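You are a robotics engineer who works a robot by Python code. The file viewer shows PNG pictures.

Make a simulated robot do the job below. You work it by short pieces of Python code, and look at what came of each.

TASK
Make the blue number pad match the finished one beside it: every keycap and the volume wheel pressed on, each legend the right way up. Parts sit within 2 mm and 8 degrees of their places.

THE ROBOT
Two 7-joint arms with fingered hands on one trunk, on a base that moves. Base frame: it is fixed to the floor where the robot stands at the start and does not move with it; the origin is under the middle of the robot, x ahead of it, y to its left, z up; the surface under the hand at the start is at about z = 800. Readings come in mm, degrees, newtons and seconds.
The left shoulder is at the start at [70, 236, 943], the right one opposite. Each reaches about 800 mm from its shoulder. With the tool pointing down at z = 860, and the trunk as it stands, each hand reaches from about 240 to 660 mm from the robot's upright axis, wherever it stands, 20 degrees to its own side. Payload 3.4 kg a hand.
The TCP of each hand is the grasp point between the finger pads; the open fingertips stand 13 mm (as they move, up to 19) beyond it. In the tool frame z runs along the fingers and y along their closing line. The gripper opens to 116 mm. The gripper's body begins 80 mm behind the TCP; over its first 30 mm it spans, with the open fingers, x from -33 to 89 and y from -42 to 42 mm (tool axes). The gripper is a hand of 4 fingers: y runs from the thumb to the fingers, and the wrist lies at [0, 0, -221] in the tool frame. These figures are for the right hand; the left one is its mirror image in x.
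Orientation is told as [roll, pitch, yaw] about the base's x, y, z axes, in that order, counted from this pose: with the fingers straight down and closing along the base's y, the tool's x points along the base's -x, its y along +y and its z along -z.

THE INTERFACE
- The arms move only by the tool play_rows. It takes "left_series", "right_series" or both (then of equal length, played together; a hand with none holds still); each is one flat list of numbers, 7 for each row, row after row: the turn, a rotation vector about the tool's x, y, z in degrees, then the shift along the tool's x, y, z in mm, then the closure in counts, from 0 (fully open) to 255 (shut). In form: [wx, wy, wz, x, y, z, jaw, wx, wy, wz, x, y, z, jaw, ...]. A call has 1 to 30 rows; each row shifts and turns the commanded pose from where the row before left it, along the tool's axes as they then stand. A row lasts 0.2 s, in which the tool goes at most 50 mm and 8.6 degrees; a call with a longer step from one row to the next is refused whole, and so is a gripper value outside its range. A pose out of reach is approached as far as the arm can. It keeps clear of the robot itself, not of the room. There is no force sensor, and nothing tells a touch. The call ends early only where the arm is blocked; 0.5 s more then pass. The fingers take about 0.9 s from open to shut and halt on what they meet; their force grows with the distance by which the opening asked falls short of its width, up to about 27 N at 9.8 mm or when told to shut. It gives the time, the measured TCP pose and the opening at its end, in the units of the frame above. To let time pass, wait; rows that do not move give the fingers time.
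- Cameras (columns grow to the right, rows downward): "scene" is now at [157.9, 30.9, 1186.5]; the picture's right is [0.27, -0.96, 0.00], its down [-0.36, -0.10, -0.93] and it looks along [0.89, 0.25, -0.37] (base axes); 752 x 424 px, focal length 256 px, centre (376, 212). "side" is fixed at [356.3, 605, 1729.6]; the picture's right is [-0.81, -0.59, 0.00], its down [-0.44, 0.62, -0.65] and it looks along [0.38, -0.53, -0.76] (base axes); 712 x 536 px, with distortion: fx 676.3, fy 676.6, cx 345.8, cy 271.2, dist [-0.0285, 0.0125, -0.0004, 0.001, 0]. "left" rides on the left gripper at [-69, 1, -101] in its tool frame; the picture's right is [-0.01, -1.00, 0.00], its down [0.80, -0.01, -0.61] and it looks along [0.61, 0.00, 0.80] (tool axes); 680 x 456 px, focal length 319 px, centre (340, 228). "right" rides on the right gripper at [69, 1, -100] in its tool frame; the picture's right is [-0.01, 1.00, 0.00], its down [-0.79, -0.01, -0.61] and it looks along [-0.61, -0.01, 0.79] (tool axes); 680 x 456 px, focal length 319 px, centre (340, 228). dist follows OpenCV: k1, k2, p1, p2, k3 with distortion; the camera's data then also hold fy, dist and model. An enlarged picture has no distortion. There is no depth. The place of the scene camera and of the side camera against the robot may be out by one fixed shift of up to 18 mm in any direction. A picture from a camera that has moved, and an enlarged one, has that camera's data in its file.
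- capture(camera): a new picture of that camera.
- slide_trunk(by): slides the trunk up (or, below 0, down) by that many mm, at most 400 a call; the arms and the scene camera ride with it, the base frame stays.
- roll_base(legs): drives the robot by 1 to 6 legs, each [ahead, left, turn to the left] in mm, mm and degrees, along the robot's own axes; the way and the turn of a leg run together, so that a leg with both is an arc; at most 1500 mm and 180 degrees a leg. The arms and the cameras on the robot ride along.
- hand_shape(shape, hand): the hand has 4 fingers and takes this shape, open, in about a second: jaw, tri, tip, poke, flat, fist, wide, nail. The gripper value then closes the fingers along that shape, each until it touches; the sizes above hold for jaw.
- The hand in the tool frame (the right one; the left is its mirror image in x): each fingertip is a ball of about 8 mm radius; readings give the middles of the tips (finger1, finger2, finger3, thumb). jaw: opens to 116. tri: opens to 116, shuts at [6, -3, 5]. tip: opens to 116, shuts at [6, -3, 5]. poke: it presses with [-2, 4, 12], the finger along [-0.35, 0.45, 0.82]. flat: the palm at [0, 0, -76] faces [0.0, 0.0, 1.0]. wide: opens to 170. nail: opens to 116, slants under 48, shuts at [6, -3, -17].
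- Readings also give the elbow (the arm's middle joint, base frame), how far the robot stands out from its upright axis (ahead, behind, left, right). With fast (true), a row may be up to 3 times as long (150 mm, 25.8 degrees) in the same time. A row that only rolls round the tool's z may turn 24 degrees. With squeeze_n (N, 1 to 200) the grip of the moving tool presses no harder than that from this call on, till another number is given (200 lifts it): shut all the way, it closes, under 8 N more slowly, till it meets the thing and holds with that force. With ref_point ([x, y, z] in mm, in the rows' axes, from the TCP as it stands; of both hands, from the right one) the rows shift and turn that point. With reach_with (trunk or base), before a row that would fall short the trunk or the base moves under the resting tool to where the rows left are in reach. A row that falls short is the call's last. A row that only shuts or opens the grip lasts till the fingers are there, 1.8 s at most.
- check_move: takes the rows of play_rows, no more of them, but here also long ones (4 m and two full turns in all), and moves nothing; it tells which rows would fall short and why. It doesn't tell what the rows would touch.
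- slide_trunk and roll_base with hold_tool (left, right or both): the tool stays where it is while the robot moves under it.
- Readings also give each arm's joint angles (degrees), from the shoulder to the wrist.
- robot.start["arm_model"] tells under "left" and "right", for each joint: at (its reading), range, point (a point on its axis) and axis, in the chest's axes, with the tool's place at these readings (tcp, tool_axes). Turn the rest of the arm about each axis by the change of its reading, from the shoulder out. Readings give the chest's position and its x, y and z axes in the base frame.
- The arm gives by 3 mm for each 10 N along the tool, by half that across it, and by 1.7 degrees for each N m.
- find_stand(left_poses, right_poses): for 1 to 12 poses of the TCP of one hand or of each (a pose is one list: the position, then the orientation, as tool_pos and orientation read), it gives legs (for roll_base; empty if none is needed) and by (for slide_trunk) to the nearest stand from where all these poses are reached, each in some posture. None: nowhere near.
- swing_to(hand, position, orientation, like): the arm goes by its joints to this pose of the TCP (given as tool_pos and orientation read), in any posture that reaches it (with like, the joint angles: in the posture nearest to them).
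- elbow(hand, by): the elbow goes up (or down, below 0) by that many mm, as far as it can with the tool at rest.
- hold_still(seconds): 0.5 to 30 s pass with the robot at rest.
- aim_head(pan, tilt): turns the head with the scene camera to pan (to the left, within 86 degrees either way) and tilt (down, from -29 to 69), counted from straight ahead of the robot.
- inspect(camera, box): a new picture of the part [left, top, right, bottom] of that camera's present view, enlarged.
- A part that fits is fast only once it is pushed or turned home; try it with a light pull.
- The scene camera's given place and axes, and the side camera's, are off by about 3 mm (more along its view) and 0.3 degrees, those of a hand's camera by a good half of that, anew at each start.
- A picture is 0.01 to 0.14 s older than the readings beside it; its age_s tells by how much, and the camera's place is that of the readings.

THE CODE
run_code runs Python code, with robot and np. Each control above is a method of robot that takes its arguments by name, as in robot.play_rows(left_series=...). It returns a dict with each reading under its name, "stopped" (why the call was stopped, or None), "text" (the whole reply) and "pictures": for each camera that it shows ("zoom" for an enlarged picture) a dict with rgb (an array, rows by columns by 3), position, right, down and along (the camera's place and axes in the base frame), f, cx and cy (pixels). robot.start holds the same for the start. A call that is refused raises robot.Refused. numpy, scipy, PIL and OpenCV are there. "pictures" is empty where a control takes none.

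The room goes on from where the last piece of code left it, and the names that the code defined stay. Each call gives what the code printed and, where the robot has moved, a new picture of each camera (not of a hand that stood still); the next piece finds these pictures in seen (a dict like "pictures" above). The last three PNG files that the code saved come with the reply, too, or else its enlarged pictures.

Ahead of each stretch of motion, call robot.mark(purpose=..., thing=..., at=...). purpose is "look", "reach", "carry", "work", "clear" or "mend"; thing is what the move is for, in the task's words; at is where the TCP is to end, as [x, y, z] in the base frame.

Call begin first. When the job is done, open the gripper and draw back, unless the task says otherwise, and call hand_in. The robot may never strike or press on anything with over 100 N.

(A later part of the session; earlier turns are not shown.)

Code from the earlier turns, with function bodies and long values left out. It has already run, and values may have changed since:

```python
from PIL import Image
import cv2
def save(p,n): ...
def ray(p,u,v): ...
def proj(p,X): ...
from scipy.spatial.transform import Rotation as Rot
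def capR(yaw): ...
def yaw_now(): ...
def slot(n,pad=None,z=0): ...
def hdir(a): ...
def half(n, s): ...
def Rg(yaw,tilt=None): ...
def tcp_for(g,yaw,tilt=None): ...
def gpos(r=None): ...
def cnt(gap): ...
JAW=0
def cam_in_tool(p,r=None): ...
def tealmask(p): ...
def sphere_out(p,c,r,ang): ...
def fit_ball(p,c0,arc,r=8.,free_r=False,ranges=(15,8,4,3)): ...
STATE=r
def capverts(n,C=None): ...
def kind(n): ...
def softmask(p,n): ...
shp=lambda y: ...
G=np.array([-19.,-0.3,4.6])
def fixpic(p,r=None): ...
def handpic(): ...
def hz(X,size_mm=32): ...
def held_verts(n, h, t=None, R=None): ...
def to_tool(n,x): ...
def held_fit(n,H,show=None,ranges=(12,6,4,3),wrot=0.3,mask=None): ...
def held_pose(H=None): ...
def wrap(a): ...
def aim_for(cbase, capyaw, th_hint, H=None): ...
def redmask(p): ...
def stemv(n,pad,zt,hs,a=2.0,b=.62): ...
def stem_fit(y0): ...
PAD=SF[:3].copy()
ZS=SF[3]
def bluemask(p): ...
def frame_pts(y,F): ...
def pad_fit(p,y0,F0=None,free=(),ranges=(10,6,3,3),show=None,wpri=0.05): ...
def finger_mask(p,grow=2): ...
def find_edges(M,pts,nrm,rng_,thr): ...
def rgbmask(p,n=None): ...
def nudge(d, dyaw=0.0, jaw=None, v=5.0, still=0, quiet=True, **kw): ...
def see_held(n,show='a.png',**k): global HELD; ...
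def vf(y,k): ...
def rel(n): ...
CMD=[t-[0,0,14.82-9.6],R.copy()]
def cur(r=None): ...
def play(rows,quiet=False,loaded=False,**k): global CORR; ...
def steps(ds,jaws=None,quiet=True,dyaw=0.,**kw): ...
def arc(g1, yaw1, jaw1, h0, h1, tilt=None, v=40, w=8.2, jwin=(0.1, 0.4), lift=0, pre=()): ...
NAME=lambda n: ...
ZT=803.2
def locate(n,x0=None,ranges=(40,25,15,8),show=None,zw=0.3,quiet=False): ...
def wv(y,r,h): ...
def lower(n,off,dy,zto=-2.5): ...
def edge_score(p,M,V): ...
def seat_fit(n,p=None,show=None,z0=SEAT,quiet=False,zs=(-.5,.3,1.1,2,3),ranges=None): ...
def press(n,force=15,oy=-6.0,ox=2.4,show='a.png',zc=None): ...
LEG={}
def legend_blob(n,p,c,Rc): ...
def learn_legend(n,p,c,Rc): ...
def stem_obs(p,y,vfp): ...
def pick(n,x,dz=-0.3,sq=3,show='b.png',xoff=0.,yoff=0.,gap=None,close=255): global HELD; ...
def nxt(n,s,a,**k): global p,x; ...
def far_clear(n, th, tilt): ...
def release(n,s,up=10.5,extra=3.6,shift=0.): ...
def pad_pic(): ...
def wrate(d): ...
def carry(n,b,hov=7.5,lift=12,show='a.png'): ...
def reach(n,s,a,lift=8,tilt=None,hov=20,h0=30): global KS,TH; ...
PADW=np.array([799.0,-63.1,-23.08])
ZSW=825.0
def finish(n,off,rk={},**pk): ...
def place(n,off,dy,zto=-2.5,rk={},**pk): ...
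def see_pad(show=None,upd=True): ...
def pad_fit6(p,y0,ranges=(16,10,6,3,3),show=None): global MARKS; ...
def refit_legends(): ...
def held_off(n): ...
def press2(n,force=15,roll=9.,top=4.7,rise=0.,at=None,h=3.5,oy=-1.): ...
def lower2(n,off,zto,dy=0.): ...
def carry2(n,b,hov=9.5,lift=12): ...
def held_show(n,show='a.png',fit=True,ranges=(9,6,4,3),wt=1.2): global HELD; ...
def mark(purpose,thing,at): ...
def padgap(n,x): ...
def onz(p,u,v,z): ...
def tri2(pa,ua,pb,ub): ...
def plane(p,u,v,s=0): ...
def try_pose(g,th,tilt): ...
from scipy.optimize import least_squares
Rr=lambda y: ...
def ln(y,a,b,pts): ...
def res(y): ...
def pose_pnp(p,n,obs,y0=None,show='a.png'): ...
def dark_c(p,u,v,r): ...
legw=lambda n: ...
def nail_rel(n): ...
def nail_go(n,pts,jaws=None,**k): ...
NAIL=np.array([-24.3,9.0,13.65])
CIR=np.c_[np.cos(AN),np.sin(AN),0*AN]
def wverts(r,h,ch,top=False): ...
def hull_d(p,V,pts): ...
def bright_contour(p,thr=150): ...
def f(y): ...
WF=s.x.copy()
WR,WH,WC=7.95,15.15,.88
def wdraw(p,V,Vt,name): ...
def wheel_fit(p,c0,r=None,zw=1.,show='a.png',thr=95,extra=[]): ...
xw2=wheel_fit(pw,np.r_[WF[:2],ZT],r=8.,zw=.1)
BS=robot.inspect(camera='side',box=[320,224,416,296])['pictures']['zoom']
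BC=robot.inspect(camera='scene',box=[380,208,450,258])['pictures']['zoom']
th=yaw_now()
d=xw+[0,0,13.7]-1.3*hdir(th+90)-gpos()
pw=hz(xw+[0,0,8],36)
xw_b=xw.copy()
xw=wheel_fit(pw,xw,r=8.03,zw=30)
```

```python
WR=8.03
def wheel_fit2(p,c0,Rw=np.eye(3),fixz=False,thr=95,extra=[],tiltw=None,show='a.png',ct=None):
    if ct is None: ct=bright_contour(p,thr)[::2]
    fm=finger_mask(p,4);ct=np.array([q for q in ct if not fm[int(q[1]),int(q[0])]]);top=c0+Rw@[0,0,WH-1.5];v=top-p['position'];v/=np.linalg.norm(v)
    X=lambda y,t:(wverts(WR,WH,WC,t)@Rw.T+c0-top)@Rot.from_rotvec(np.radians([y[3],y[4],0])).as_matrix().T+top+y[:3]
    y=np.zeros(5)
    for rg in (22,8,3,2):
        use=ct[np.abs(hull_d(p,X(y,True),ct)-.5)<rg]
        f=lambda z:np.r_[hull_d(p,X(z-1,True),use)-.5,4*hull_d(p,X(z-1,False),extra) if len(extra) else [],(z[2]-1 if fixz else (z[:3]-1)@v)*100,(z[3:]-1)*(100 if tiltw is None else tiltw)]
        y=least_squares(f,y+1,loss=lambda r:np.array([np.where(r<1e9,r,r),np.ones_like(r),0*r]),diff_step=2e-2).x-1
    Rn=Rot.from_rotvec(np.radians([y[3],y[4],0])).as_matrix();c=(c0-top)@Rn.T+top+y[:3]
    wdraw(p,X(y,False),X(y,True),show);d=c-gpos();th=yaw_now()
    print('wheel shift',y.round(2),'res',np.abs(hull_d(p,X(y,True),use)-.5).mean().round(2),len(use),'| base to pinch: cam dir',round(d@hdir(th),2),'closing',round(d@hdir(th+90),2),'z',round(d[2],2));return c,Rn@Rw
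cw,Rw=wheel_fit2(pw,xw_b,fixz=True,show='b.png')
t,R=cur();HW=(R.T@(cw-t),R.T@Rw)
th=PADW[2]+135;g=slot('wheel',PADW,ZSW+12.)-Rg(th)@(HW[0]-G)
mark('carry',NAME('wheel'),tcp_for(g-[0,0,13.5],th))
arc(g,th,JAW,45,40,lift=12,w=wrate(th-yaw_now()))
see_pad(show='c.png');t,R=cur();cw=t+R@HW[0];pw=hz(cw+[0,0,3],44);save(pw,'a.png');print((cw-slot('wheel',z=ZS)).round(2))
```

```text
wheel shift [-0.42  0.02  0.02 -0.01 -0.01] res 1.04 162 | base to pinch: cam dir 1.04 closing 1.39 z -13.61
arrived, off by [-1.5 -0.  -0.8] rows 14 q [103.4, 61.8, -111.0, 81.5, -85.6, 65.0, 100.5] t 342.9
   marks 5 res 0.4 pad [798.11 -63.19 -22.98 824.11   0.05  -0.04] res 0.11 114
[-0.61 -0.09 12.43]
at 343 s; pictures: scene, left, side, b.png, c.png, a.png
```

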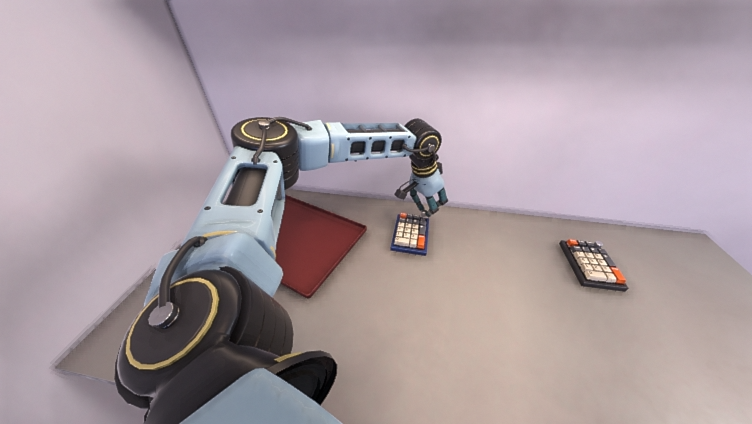

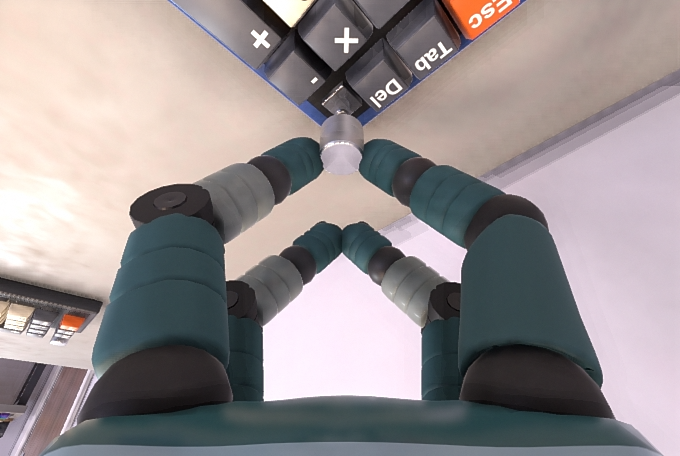

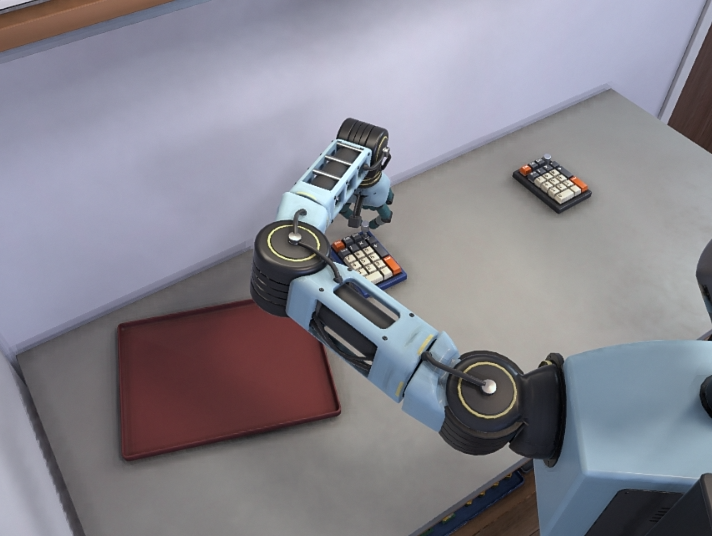

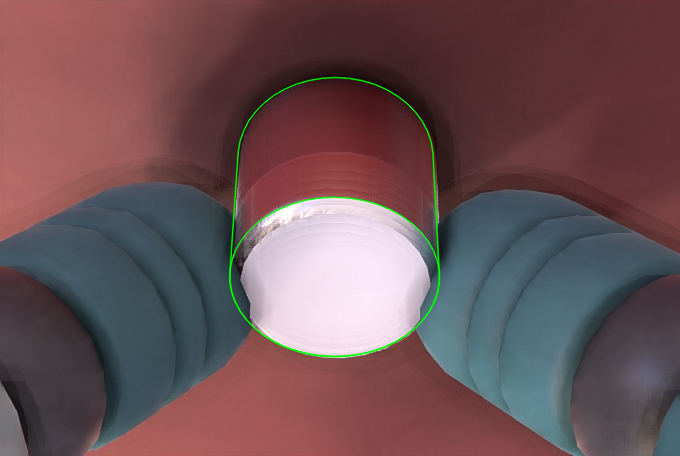

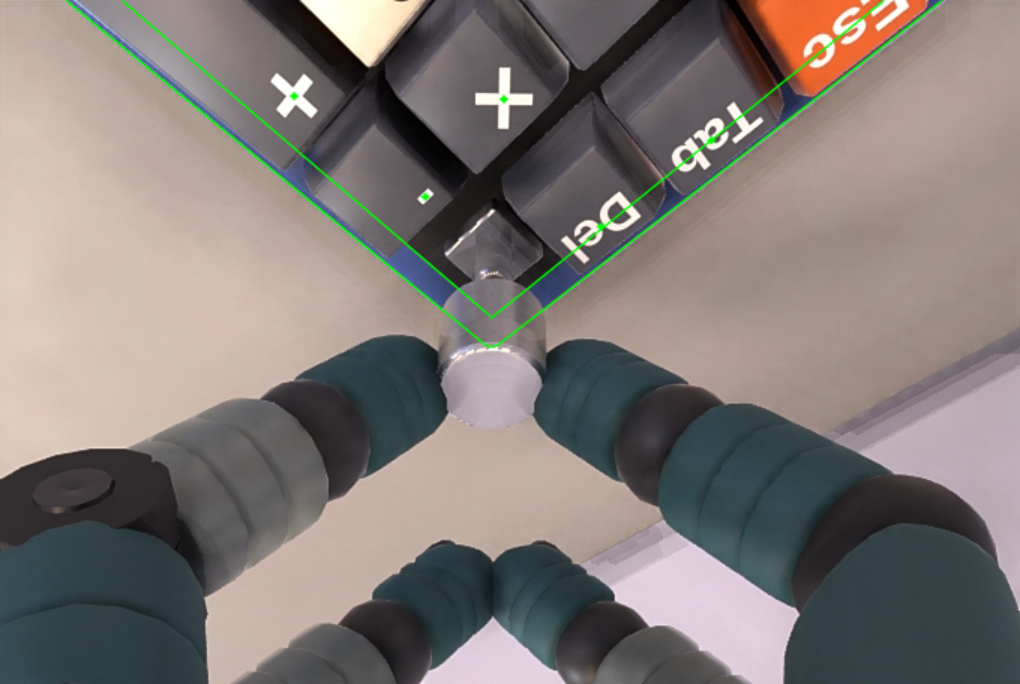

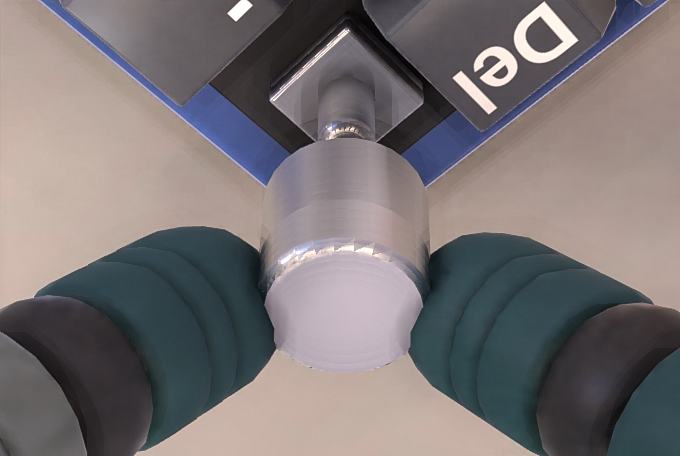

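```python
t,R=cur();cw=t+R@HW[0];Rw=R@HW[1];sw=slot('wheel',z=ZS)
pw=hz(cw+[0,0,3],30)
im=np.asarray(pw['rgb']).copy()
for V_ in (wverts(WR,WH,WC)@Rw.T+cw,wverts(WR,WH,WC,True)@Rw.T+cw,CIR*3+sw+[0,0,1.6],CIR*3+sw+[0,0,-5.3]):
    cv2.polylines(im,[cv2.convexHull(np.round(proj(pw,V_)*8).astype(np.int32))],True,(0,255,0),1,cv2.LINE_AA,3)
Image.fromarray(im).save('a.png')
WS=robot.inspect(camera='side',box=[346,215,386,245])['pictures']['zoom'];save(WS,'b.png')
WCn=robot.inspect(camera='scene',box=[408,203,446,229])['pictures']['zoom'];save(WCn,'c.png')
```

```text
at 343 s; pictures: a.png, b.png, c.png
```

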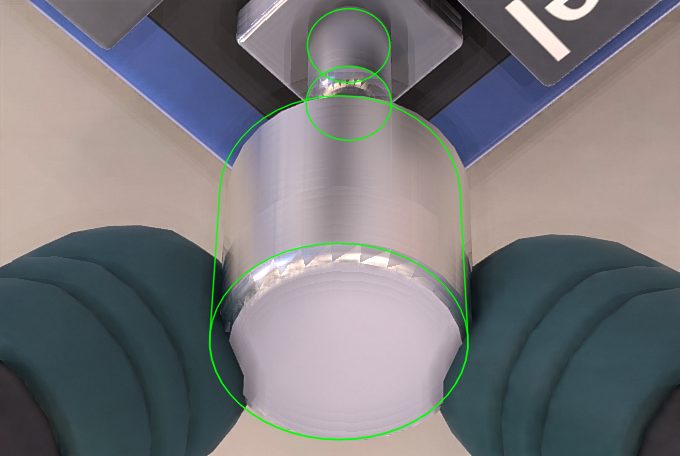

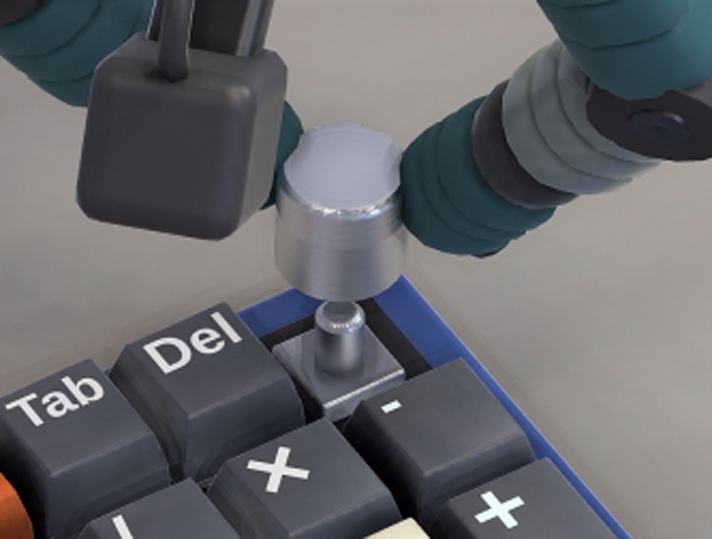

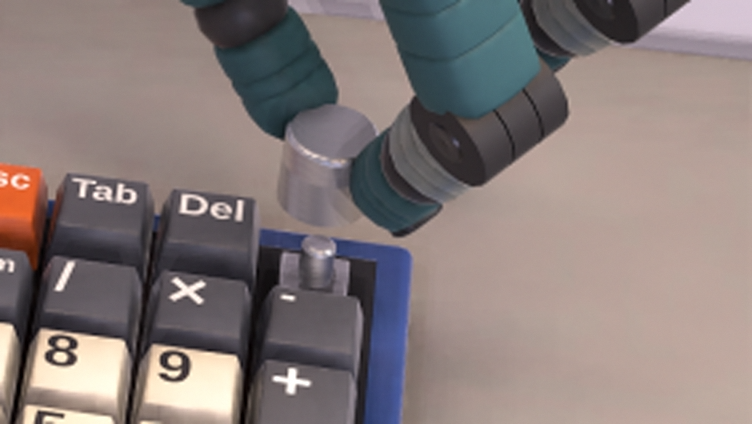

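```python
def light_c(p,u,v,r):
    q=dict(p);q['rgb']=255-np.asarray(p['rgb']);return dark_c(q,u,v,r)
def calib(p,refs):
    Rp=capR(PAD[2]);sh=[]
    for n,(u,v,r_) in refs.items():
        q=light_c(p,u,v,r_);a,d=ray(p,*q);w=slot(n,z=ZS-5.55)+Rp@LEG[n][0]-a;sh.append(w-d*(w@d)/(d@d))
    print(np.round(np.array(sh)-np.mean(sh,0),2).tolist());q=dict(p);q['position']=np.asarray(p['position'])+np.mean(sh,0);return q
WS2=calib(WS,{'x':(277,470,(42,36)),'-':(391,407,(18,15)),'+':(500,511,(36,27))})
WC2=calib(WCn,{'x':(187,291,(27,21)),'-':(288,297,(14,9)),'+':(292,381,(27,22)),'/':(65,275,(17,21))})
a,b=tri2(WS2,(339,313),WC2,(318,243));print('shaft top - slot',((a+b)/2-sw).round(2),np.linalg.norm(a-b).round(2))
print('shaft pred',proj(WS2,sw+[0,0,2.3]).round(1),proj(WC2,sw+[0,0,2.3]).round(1))
def snap(p,V,pts,rg=4):
    # move each point along the outline's normal to the strongest colour edge
    from scipy.ndimage import map_coordinates,gaussian_filter
    im=gaussian_filter(np.asarray(p['rgb']).astype(float),(1,1,0));out=[]
    for q in np.array(pts,float):
        g_=np.array([hull_d(p,V,[q+e])[0]-hull_d(p,V,[q-e])[0] for e in np.eye(2)]);g_/=np.linalg.norm(g_);s_=np.arange(-rg,rg+.1,.25)
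        pr=np.array([[map_coordinates(im[...,k],[(q+o*np.array([-g_[1],g_[0]])+s_[:,None]*g_)[:,1],(q+o*np.array([-g_[1],g_[0]])+s_[:,None]*g_)[:,0]],order=1) for k in range(3)] for o in(-2,0,2)]).mean(0)
        out.append(q+g_*s_[np.argmax(np.linalg.norm(np.gradient(pr,axis=1),axis=0))])
    return np.array(out)
top=cw+Rw@[0,0,WH-1.5]
X=lambda y,t:(wverts(WR,WH,WC,t)@Rw.T+cw-top)@Rot.from_rotvec(np.radians([y[3],y[4],0])).as_matrix().T+top+y[:3]
views=[(pw,[(224,200),(222,245),(471,200),(472,245),(345,97),(280,111),(410,111),(240,147),(452,148),(345,440),(300,434),(390,434)],[(345,244),(290,253),(400,254)]),
 (WS2,[(275,225),(275,250),(408,245),(341,301),(300,289),(382,290),(343,124),(320,128),(368,129)],[(342,217),(310,209)]),
 (WC2,[(278,185),(282,155),(322,226),(295,218),(348,106)],[(325,163)])]
views=[(p_,snap(p_,X(np.zeros(5),False),a_),np.array(b_,float)) for p_,a_,b_ in views]
f=lambda z:np.concatenate([np.r_[hull_d(p_,X(z-1,False),a_),.5*hull_d(p_,X(z-1,True),b_)] for p_,a_,b_ in views]+[(z[3:]-1)*.3])
s=least_squares(f,np.ones(5),loss='soft_l1',diff_step=3e-2);y=s.x-1;print(y.round(2),s.fun.round(1))
Rn=Rot.from_rotvec(np.radians([y[3],y[4],0])).as_matrix();cw2=(cw-top)@Rn.T+top+y[:3]
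print('base - shaft axis',(cw2-sw).round(2),'lean',np.degrees((Rn@Rw)[:2,2]).round(1))
for (p_,_,_),nm in zip(views,'abc'): wdraw(p_,X(y,False),X(y,True),nm+'.png')
```

```text
[[0.07, 0.14, 0.0], [0.06, -0.01, -0.02], [-0.13, -0.13, 0.02]]
[[-0.0, 0.1, 0.03], [0.14, -0.15, -0.11], [-0.0, -0.3, -0.22], [-0.14, 0.34, 0.3]]
shaft top - slot [-0.36  0.53  2.46] 0.16
shaft pred [338.8 310.1] [320.4 241.6]
[ 0.27  0.42  0.35  0.56 -0.56] [-2.2 -0.4 -1.2 -0.5  1.2  0.2  0.6  0.7  0.5 -1.   0.1 -0.2  0.3  0.4
  0.3  0.9  1.   1.3 -1.  -0.5 -0.3  5.3  3.7  4.4 -0.6 -0.3 -2.6 -2.7
  0.8 -1.   1.8 -0.3  0.2 -0.2]
base - shaft axis [-0.2   0.47 12.78] lean [-0.7 -0.7]
at 343 s; pictures: a.png, b.png, c.png
```

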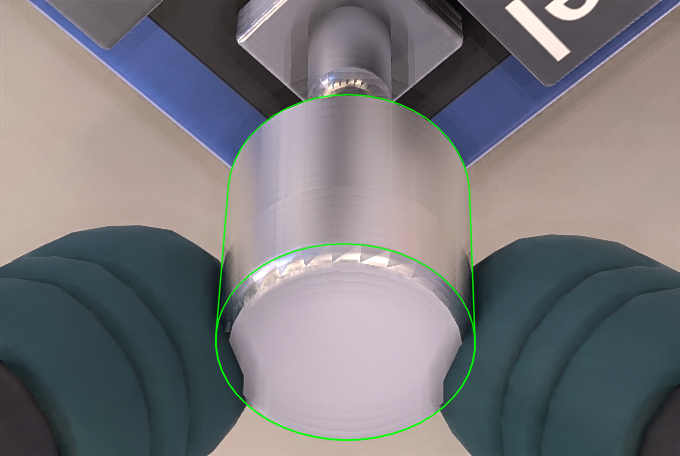

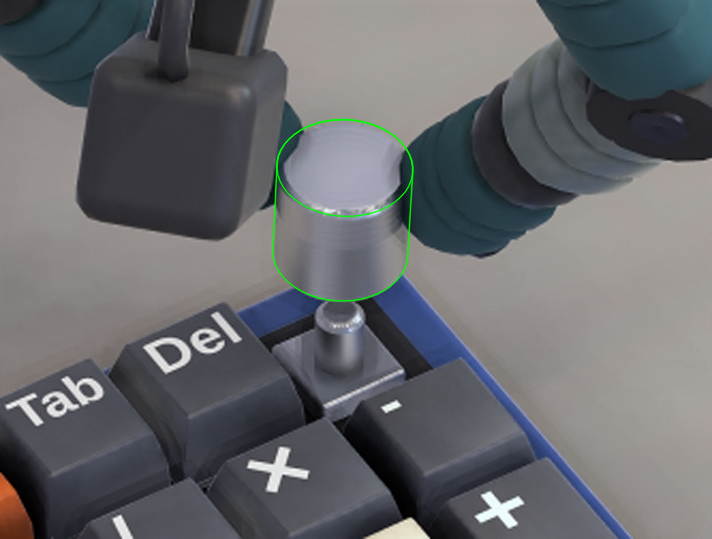

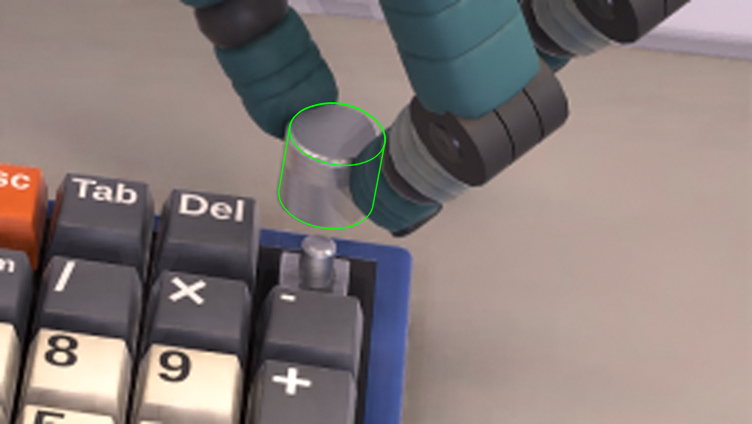

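```python
t,R=cur();HW=(R.T@(cw2-t),R.T@Rn@Rw);AIM=np.array([-.1,.25,0])
def woff(show='a.png'):
    see_pad();t,R=cur();cw=t+R@HW[0];Rw=R@HW[1];o=cw-slot('wheel',z=ZS)-AIM;th=yaw_now()
    p=hz(cw+[0,0,5],34);wdraw(p,wverts(WR,WH,WC)@Rw.T+cw,wverts(WR,WH,WC,True)@Rw.T+cw,show)
    print('wheel-shaft',o.round(2),'cam dir',round(o@hdir(th),2),'closing',round(o@hdir(th+90),2),'pinch h',round(rel('wheel')[2],2));return o
o=cw2-sw-AIM;dz=3.6-o[2]
steps([[-o[0],-o[1],dz*.6],[0,0,dz*.4]],loaded=True)
o=woff()
save(robot.inspect(camera='side',box=[346,215,386,245])['pictures']['zoom'],'b.png')
save(robot.inspect(camera='scene',box=[408,203,446,229])['pictures']['zoom'],'c.png')
```

```text
marks 5 res 0.42 pad [798.68 -63.68 -23.04 825.32   0.07   0.01] res 0.13 117
wheel-shaft [ 0.46 -0.48  3.47] cam dir -0.62 closing -0.25 pinch h 16.73
at 344 s; pictures: scene, left, side, a.png, b.png, c.png
```

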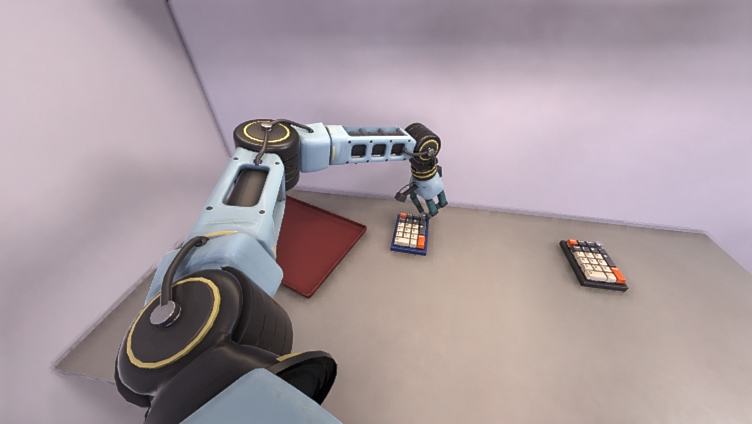

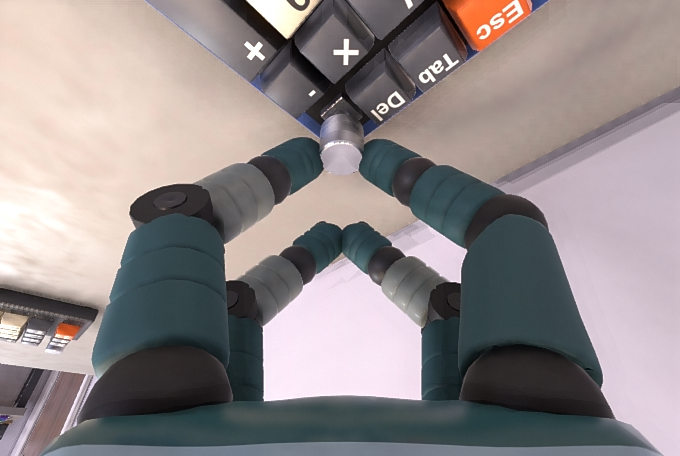

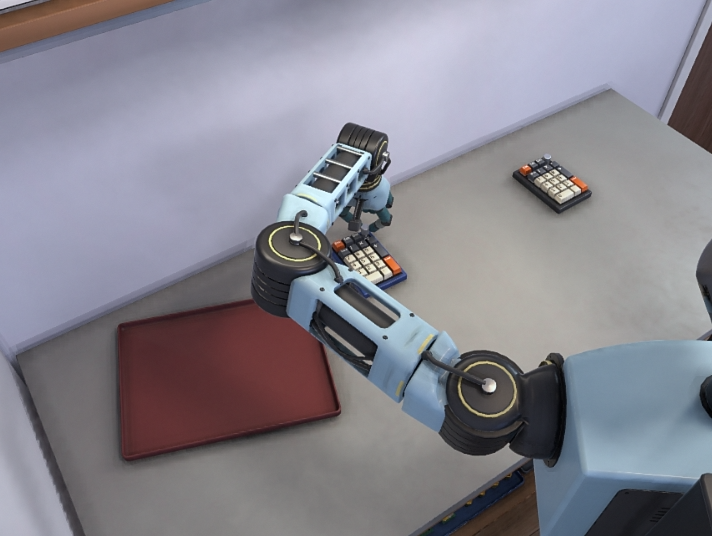

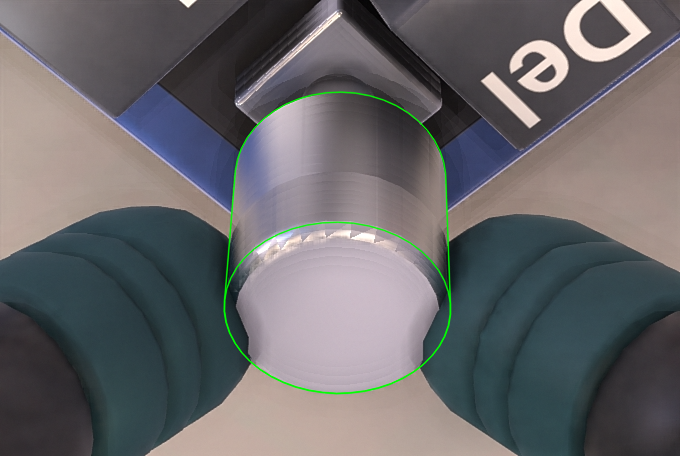

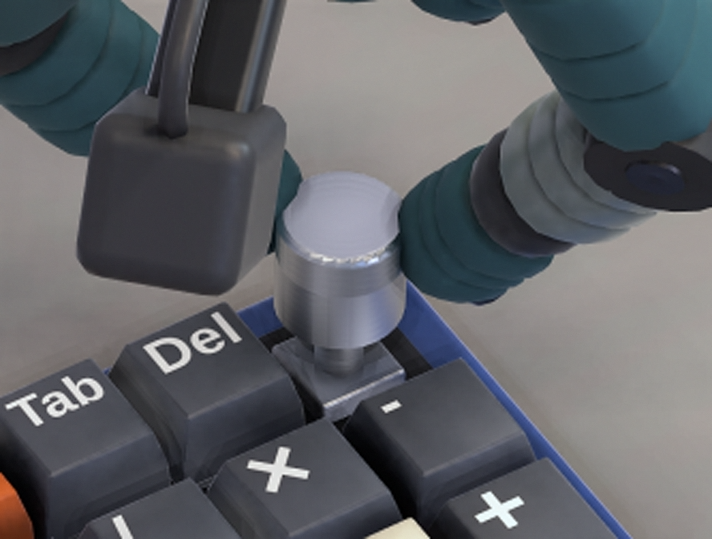

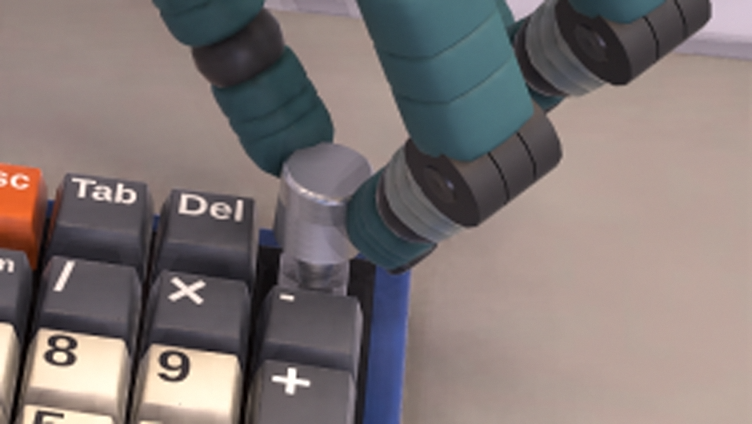

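```python
dz=12.3-rel('wheel')[2]
steps([[-o[0],-o[1],-.5],[0,0,(dz+.5)/2],[0,0,(dz+.5)/2]],loaded=True)
o=woff()
save(robot.inspect(camera='side',box=[346,215,386,245])['pictures']['zoom'],'b.png')
save(robot.inspect(camera='scene',box=[408,203,446,229])['pictures']['zoom'],'c.png')
```

```text
marks 5 res 0.46 pad [799.86 -62.87 -22.97 826.26   0.07  -0.08] res 0.14 114
wheel-shaft [ 0.31 -0.13 -0.77] cam dir -0.23 closing -0.24 pinch h 12.48
at 345 s; pictures: scene, left, side, a.png, b.png, c.png
```

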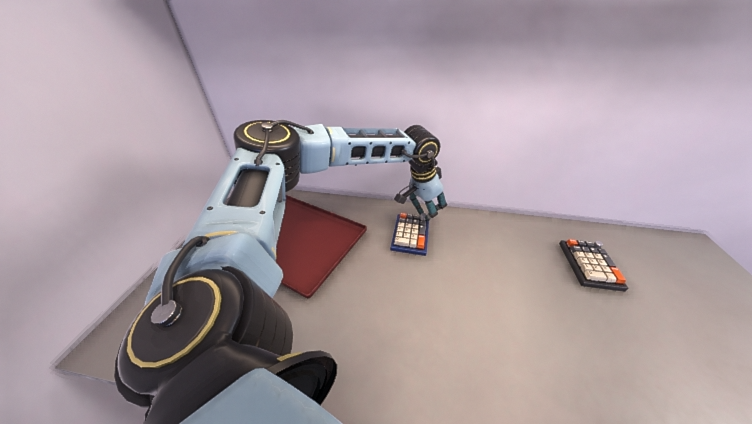

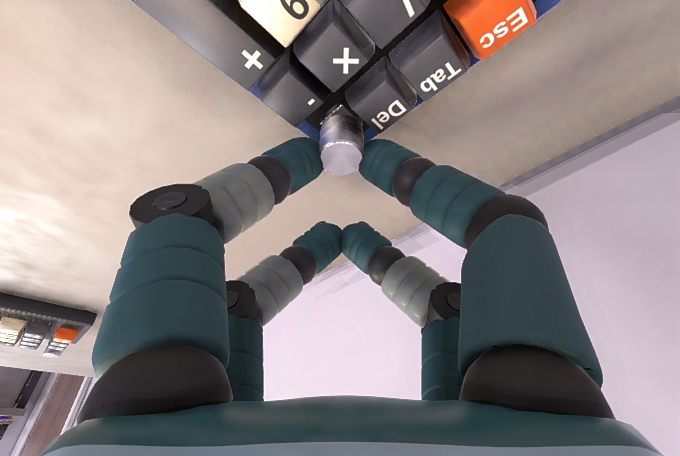

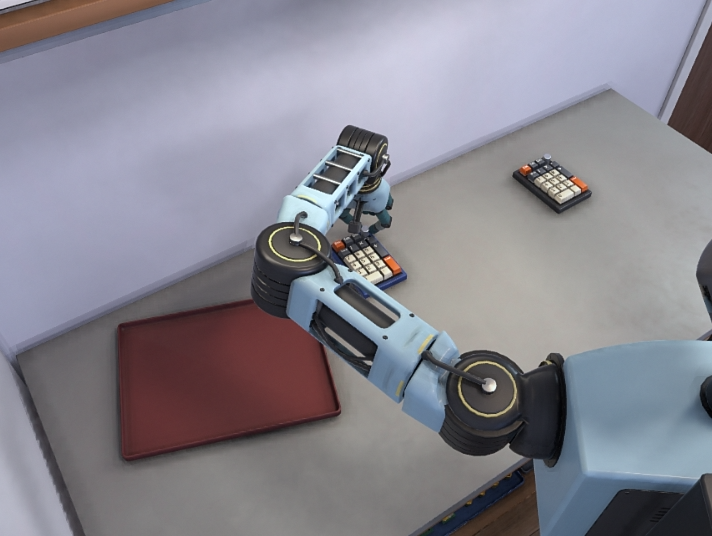

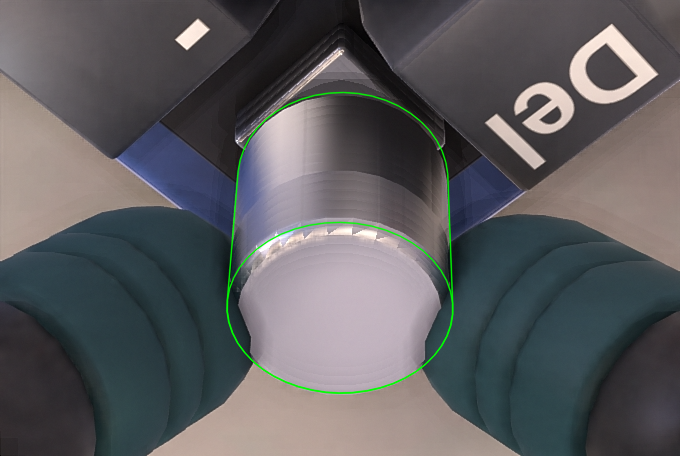

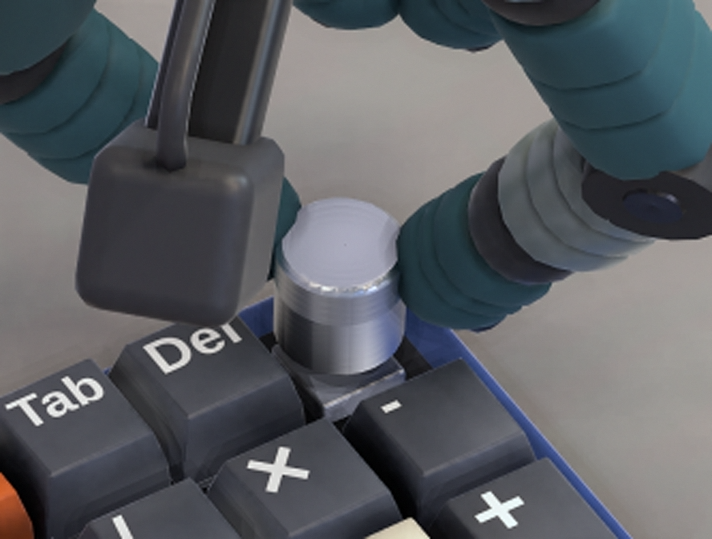

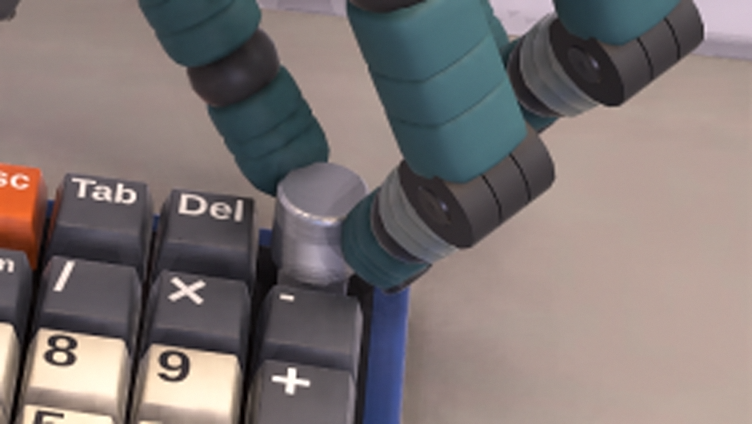

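```python
j=cnt(16+4.);steps([[0,0,0],[0,0,0]],jaws=[j,j],loaded=True)
see_pad();sw=slot('wheel',z=ZS);pw=hz(sw+[0,0,3],34)
wdraw(pw,wverts(WR,WH,WC)+sw+[0,0,-5.3],wverts(WR,WH,WC,True)+sw+[0,0,-5.3],'a.png')
save(robot.inspect(camera='side',box=[346,215,386,245])['pictures']['zoom'],'b.png')
```

```text
marks 5 res 0.44 pad [799.9  -62.83 -23.04 826.31   0.09  -0.01] res 0.08 124
at 346 s; pictures: scene, left, side, a.png, b.png
```

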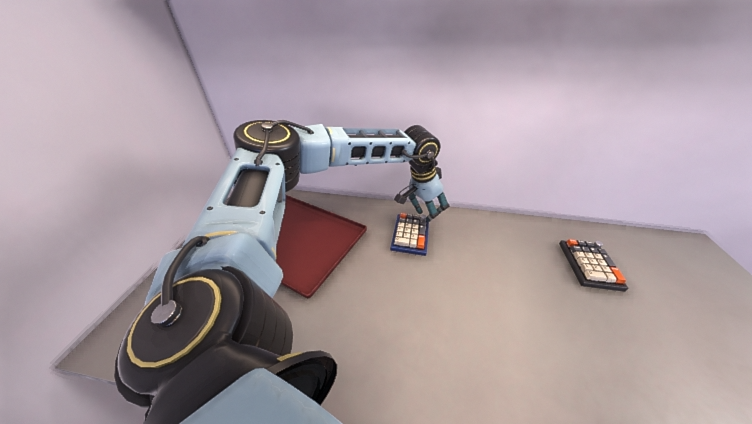

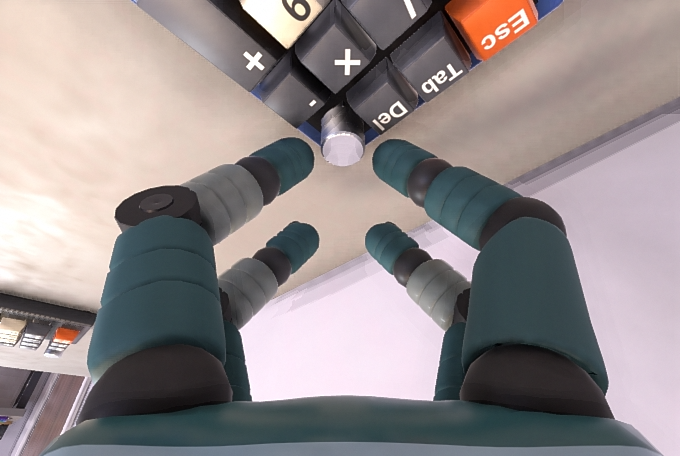

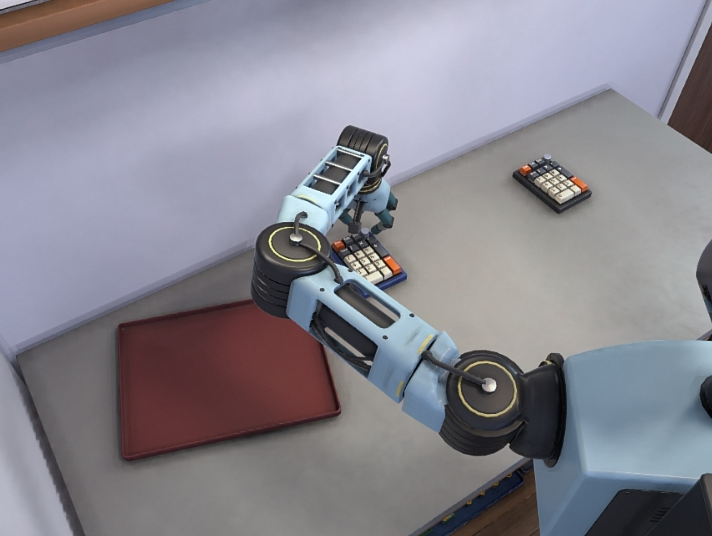

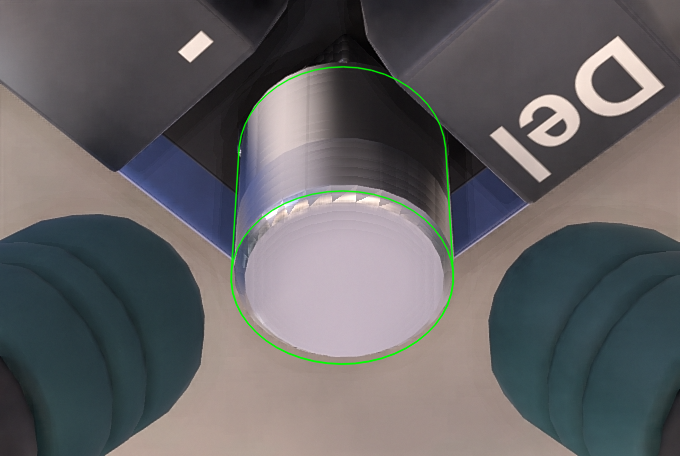

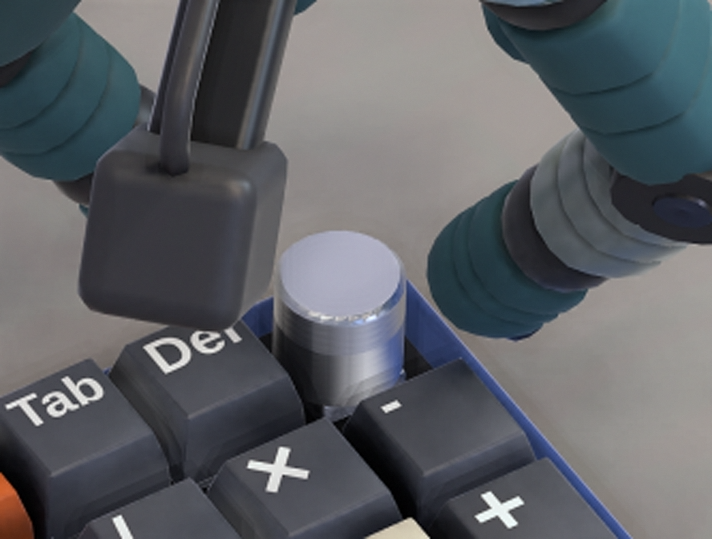

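```python
mark('work',NAME('wheel'),sw+[0,0,9.3]-CMD[1]@NAIL)
steps([[0,0,5.5],[0,0,5.5]])
see_pad(upd=False)
press2('wheel',force=17,roll=None,top=9.3,oy=0.)
save(robot.inspect(camera='scene',box=[408,203,446,229])['pictures']['zoom'],'b.png')
save(hz(slot('wheel',z=ZS+5),44),'a.png')
```

```text
marks 5 res 0.4 pad [798.5  -63.38 -23.   824.83   0.04   0.  ] res 0.11 109
   marks 5 res 0.4 pad [798.33 -63.06 -23.01 824.79   0.05   0.03] res 0.11 108
wheel pressed: nail-centre cam dir -0.22 closing 1.16 z -0.03 force about 17 tips [-19.2, 6.1, 3.9] [-17.8, -5.6, 4.9] t 348.2
at 348 s; pictures: scene, left, side, b.png, a.png
```

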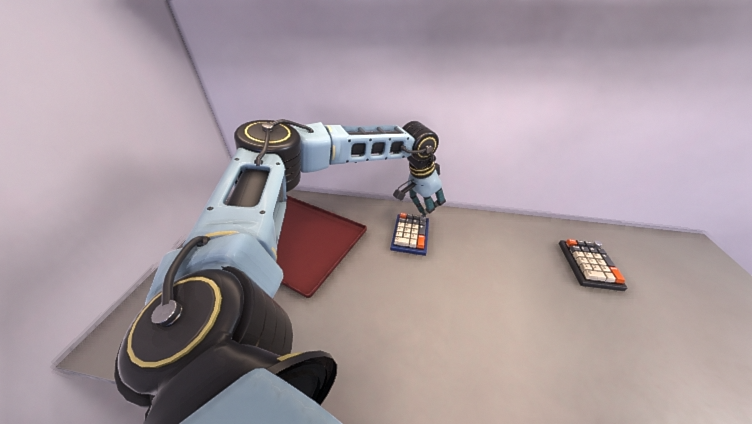

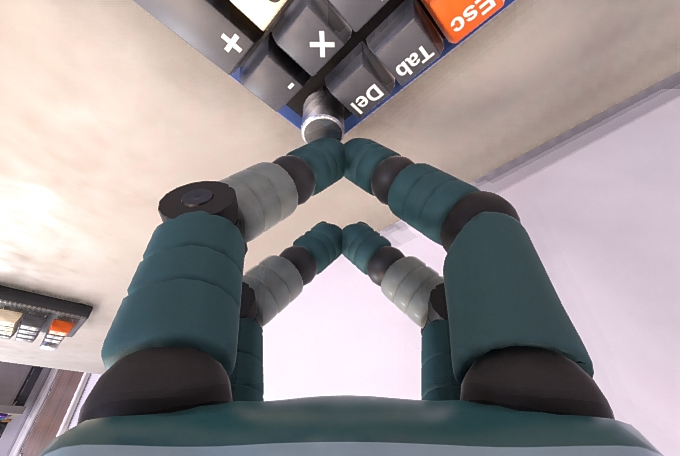

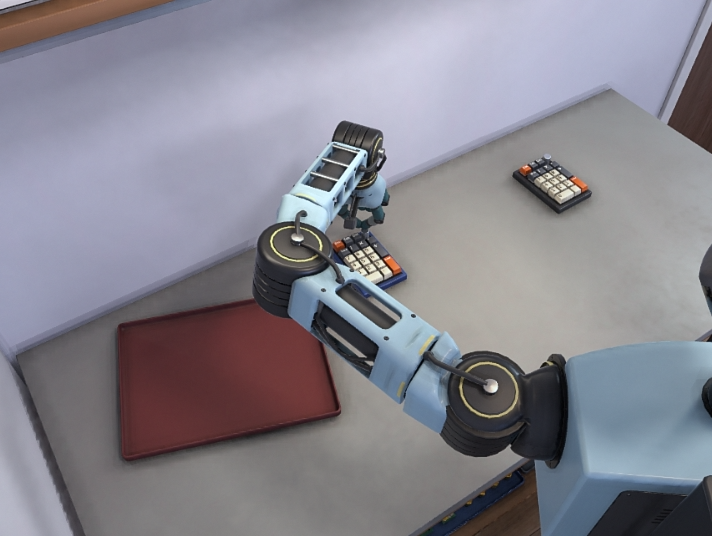

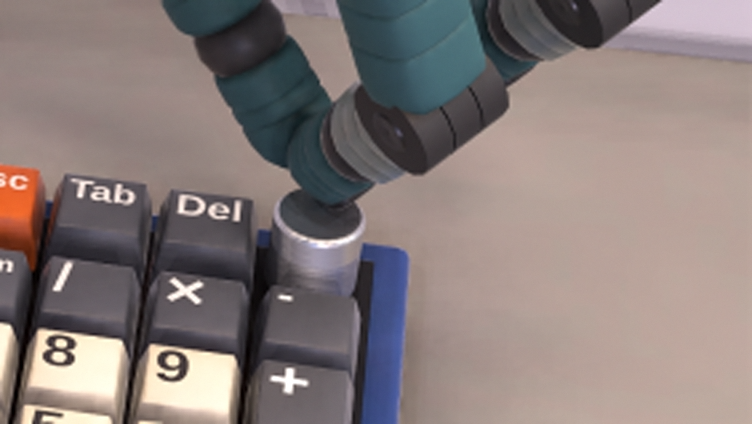

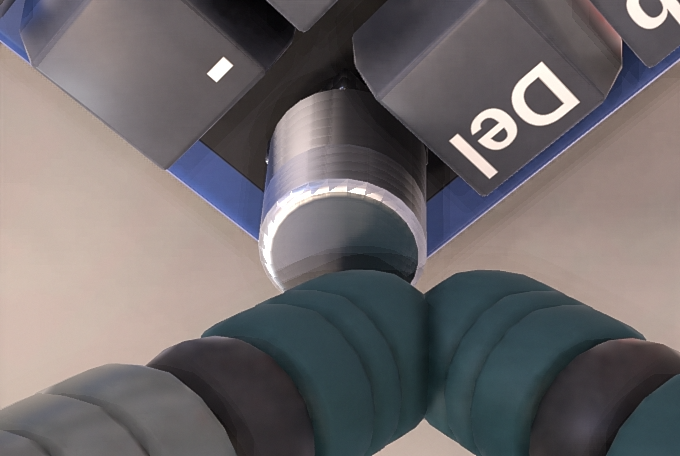

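```python
th=yaw_now();sw=slot('wheel',z=ZS);tgt=sw+[0,0,10.1]-1.3*hdir(th)-1.0*hdir(th+90)
g0=CMD[0]+CMD[1]@G;d=tgt-gpos();d[2]+=5.1   # the command stands about 5 mm under the loaded hand
print(d.round(2));mark('work',NAME('wheel'),tcp_for(tgt,th));j=cnt(16+6.)
steps([[0,0,8.],[d[0]*.8,d[1]*.8,0],[d[0]*.2,d[1]*.2,-1.5],[0,0,(d[2]-6.5)*.7],[0,0,(d[2]-6.5)*.3]],jaws=[255,j,j,j,j],loaded=True)
see_pad(upd=False);r_=rel('wheel');print('pinch',np.round([r_@hdir(th),r_@hdir(th+90),r_[2]],2))
save(hz(slot('wheel',z=ZS+5),34),'a.png');save(robot.inspect(camera='side',box=[346,215,386,245])['pictures']['zoom'],'b.png')
```

```text
[-7.13 -1.45 -4.26]
   marks 5 res 0.37 pad [798.54 -63.19 -23.04 824.77   0.07   0.01] res 0.09 105
pinch [-0.73 -3.33  9.98]
at 350 s; pictures: scene, left, side, a.png, b.png
```

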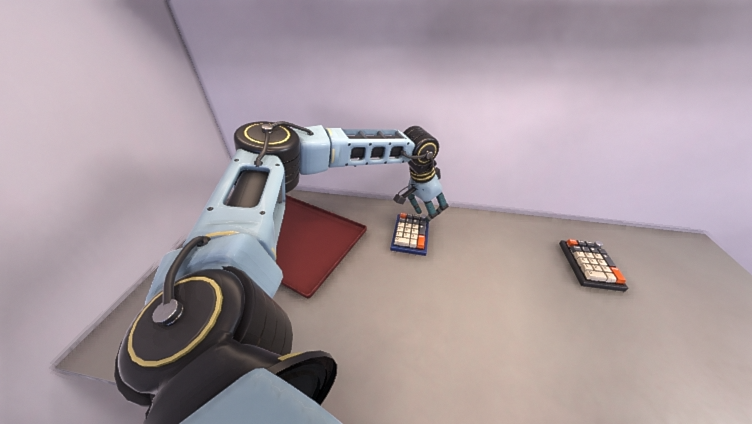

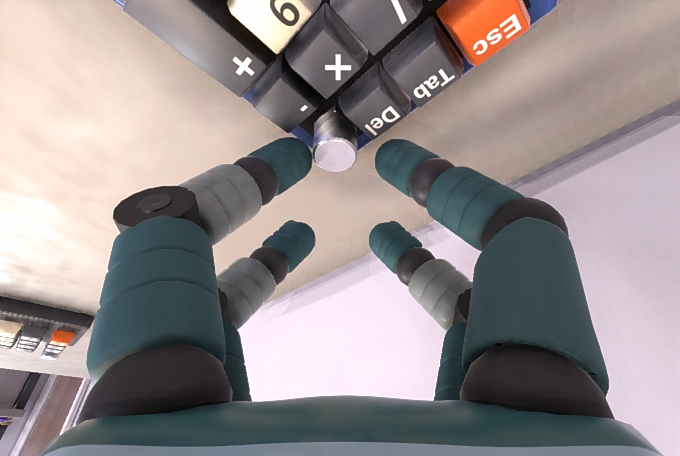

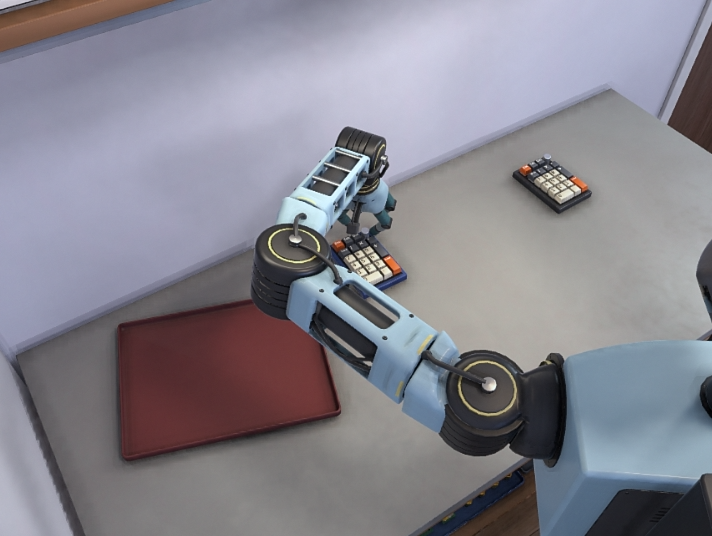

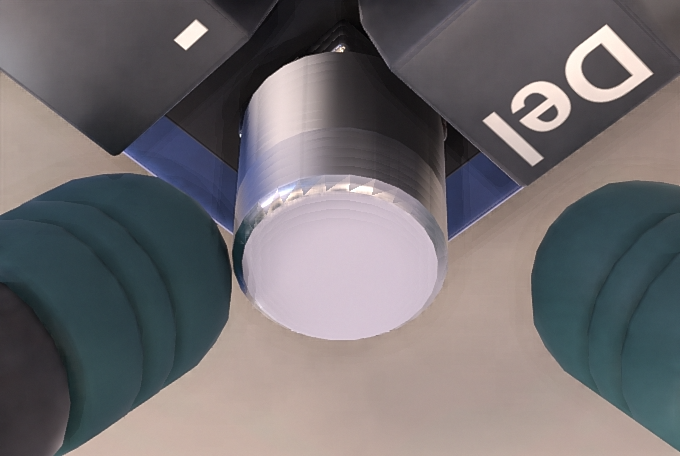

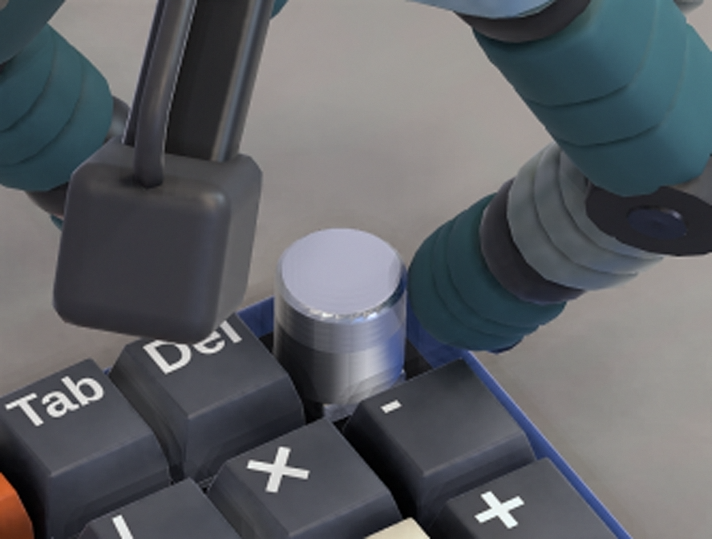

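```python
ty=hdir(yaw_now()+90)
steps([ty*2.7-.3*hdir(yaw_now()),[0,0,0],[0,0,0],[0,0,0],[0,0,0]],jaws=[JAW,255,255,255,255],loaded=True,squeeze_n=2)
see_pad(upd=False);r_=rel('wheel');print('pinch',np.round([r_@hdir(th),r_@hdir(th+90),r_[2]],2),STATE['left_fingertips'])
save(hz(slot('wheel',z=ZS+5),34),'a.png')
T0=robot.inspect(camera='side',box=[346,215,386,245])['pictures']['zoom']
steps([[0,0,1.5],[0,0,1.5]],jaws=[255,255],loaded=True)
see_pad(upd=False);r_=rel('wheel');print('pinch',np.round([r_@hdir(th),r_@hdir(th+90),r_[2]],2),STATE['left_fingertips'])
save(hz(slot('wheel',z=ZS+5),34),'b.png')
T1=robot.inspect(camera='side',box=[346,215,386,245])['pictures']['zoom']
Image.fromarray(np.hstack([np.asarray(T0['rgb'])[150:500,200:560],np.asarray(T1['rgb'])[150:500,200:560]]).astype(np.uint8)).save('c.png')
```

```text
marks 5 res 0.39 pad [798.45 -63.69 -22.99 824.93   0.07  -0.02] res 0.09 98
pinch [-1.44 -0.72  9.92] [[-18.3, 14.4, 3.5], [18.7, 6.7, 4.7], [19.2, -6.4, 4.3], [-17.3, -13.9, 5.0]]
   marks 5 res 0.3 pad [800.14 -62.43 -23.09 825.21   0.13  -0.09] res 0.12 105
pinch [-1.21 -0.2  13.74] [[-19.6, 11.1, 3.6], [18.7, 6.7, 4.7], [19.2, -6.4, 4.3], [-18.2, -13.7, 4.4]]
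at 352 s; pictures: scene, left, side, a.png, b.png, c.png
```

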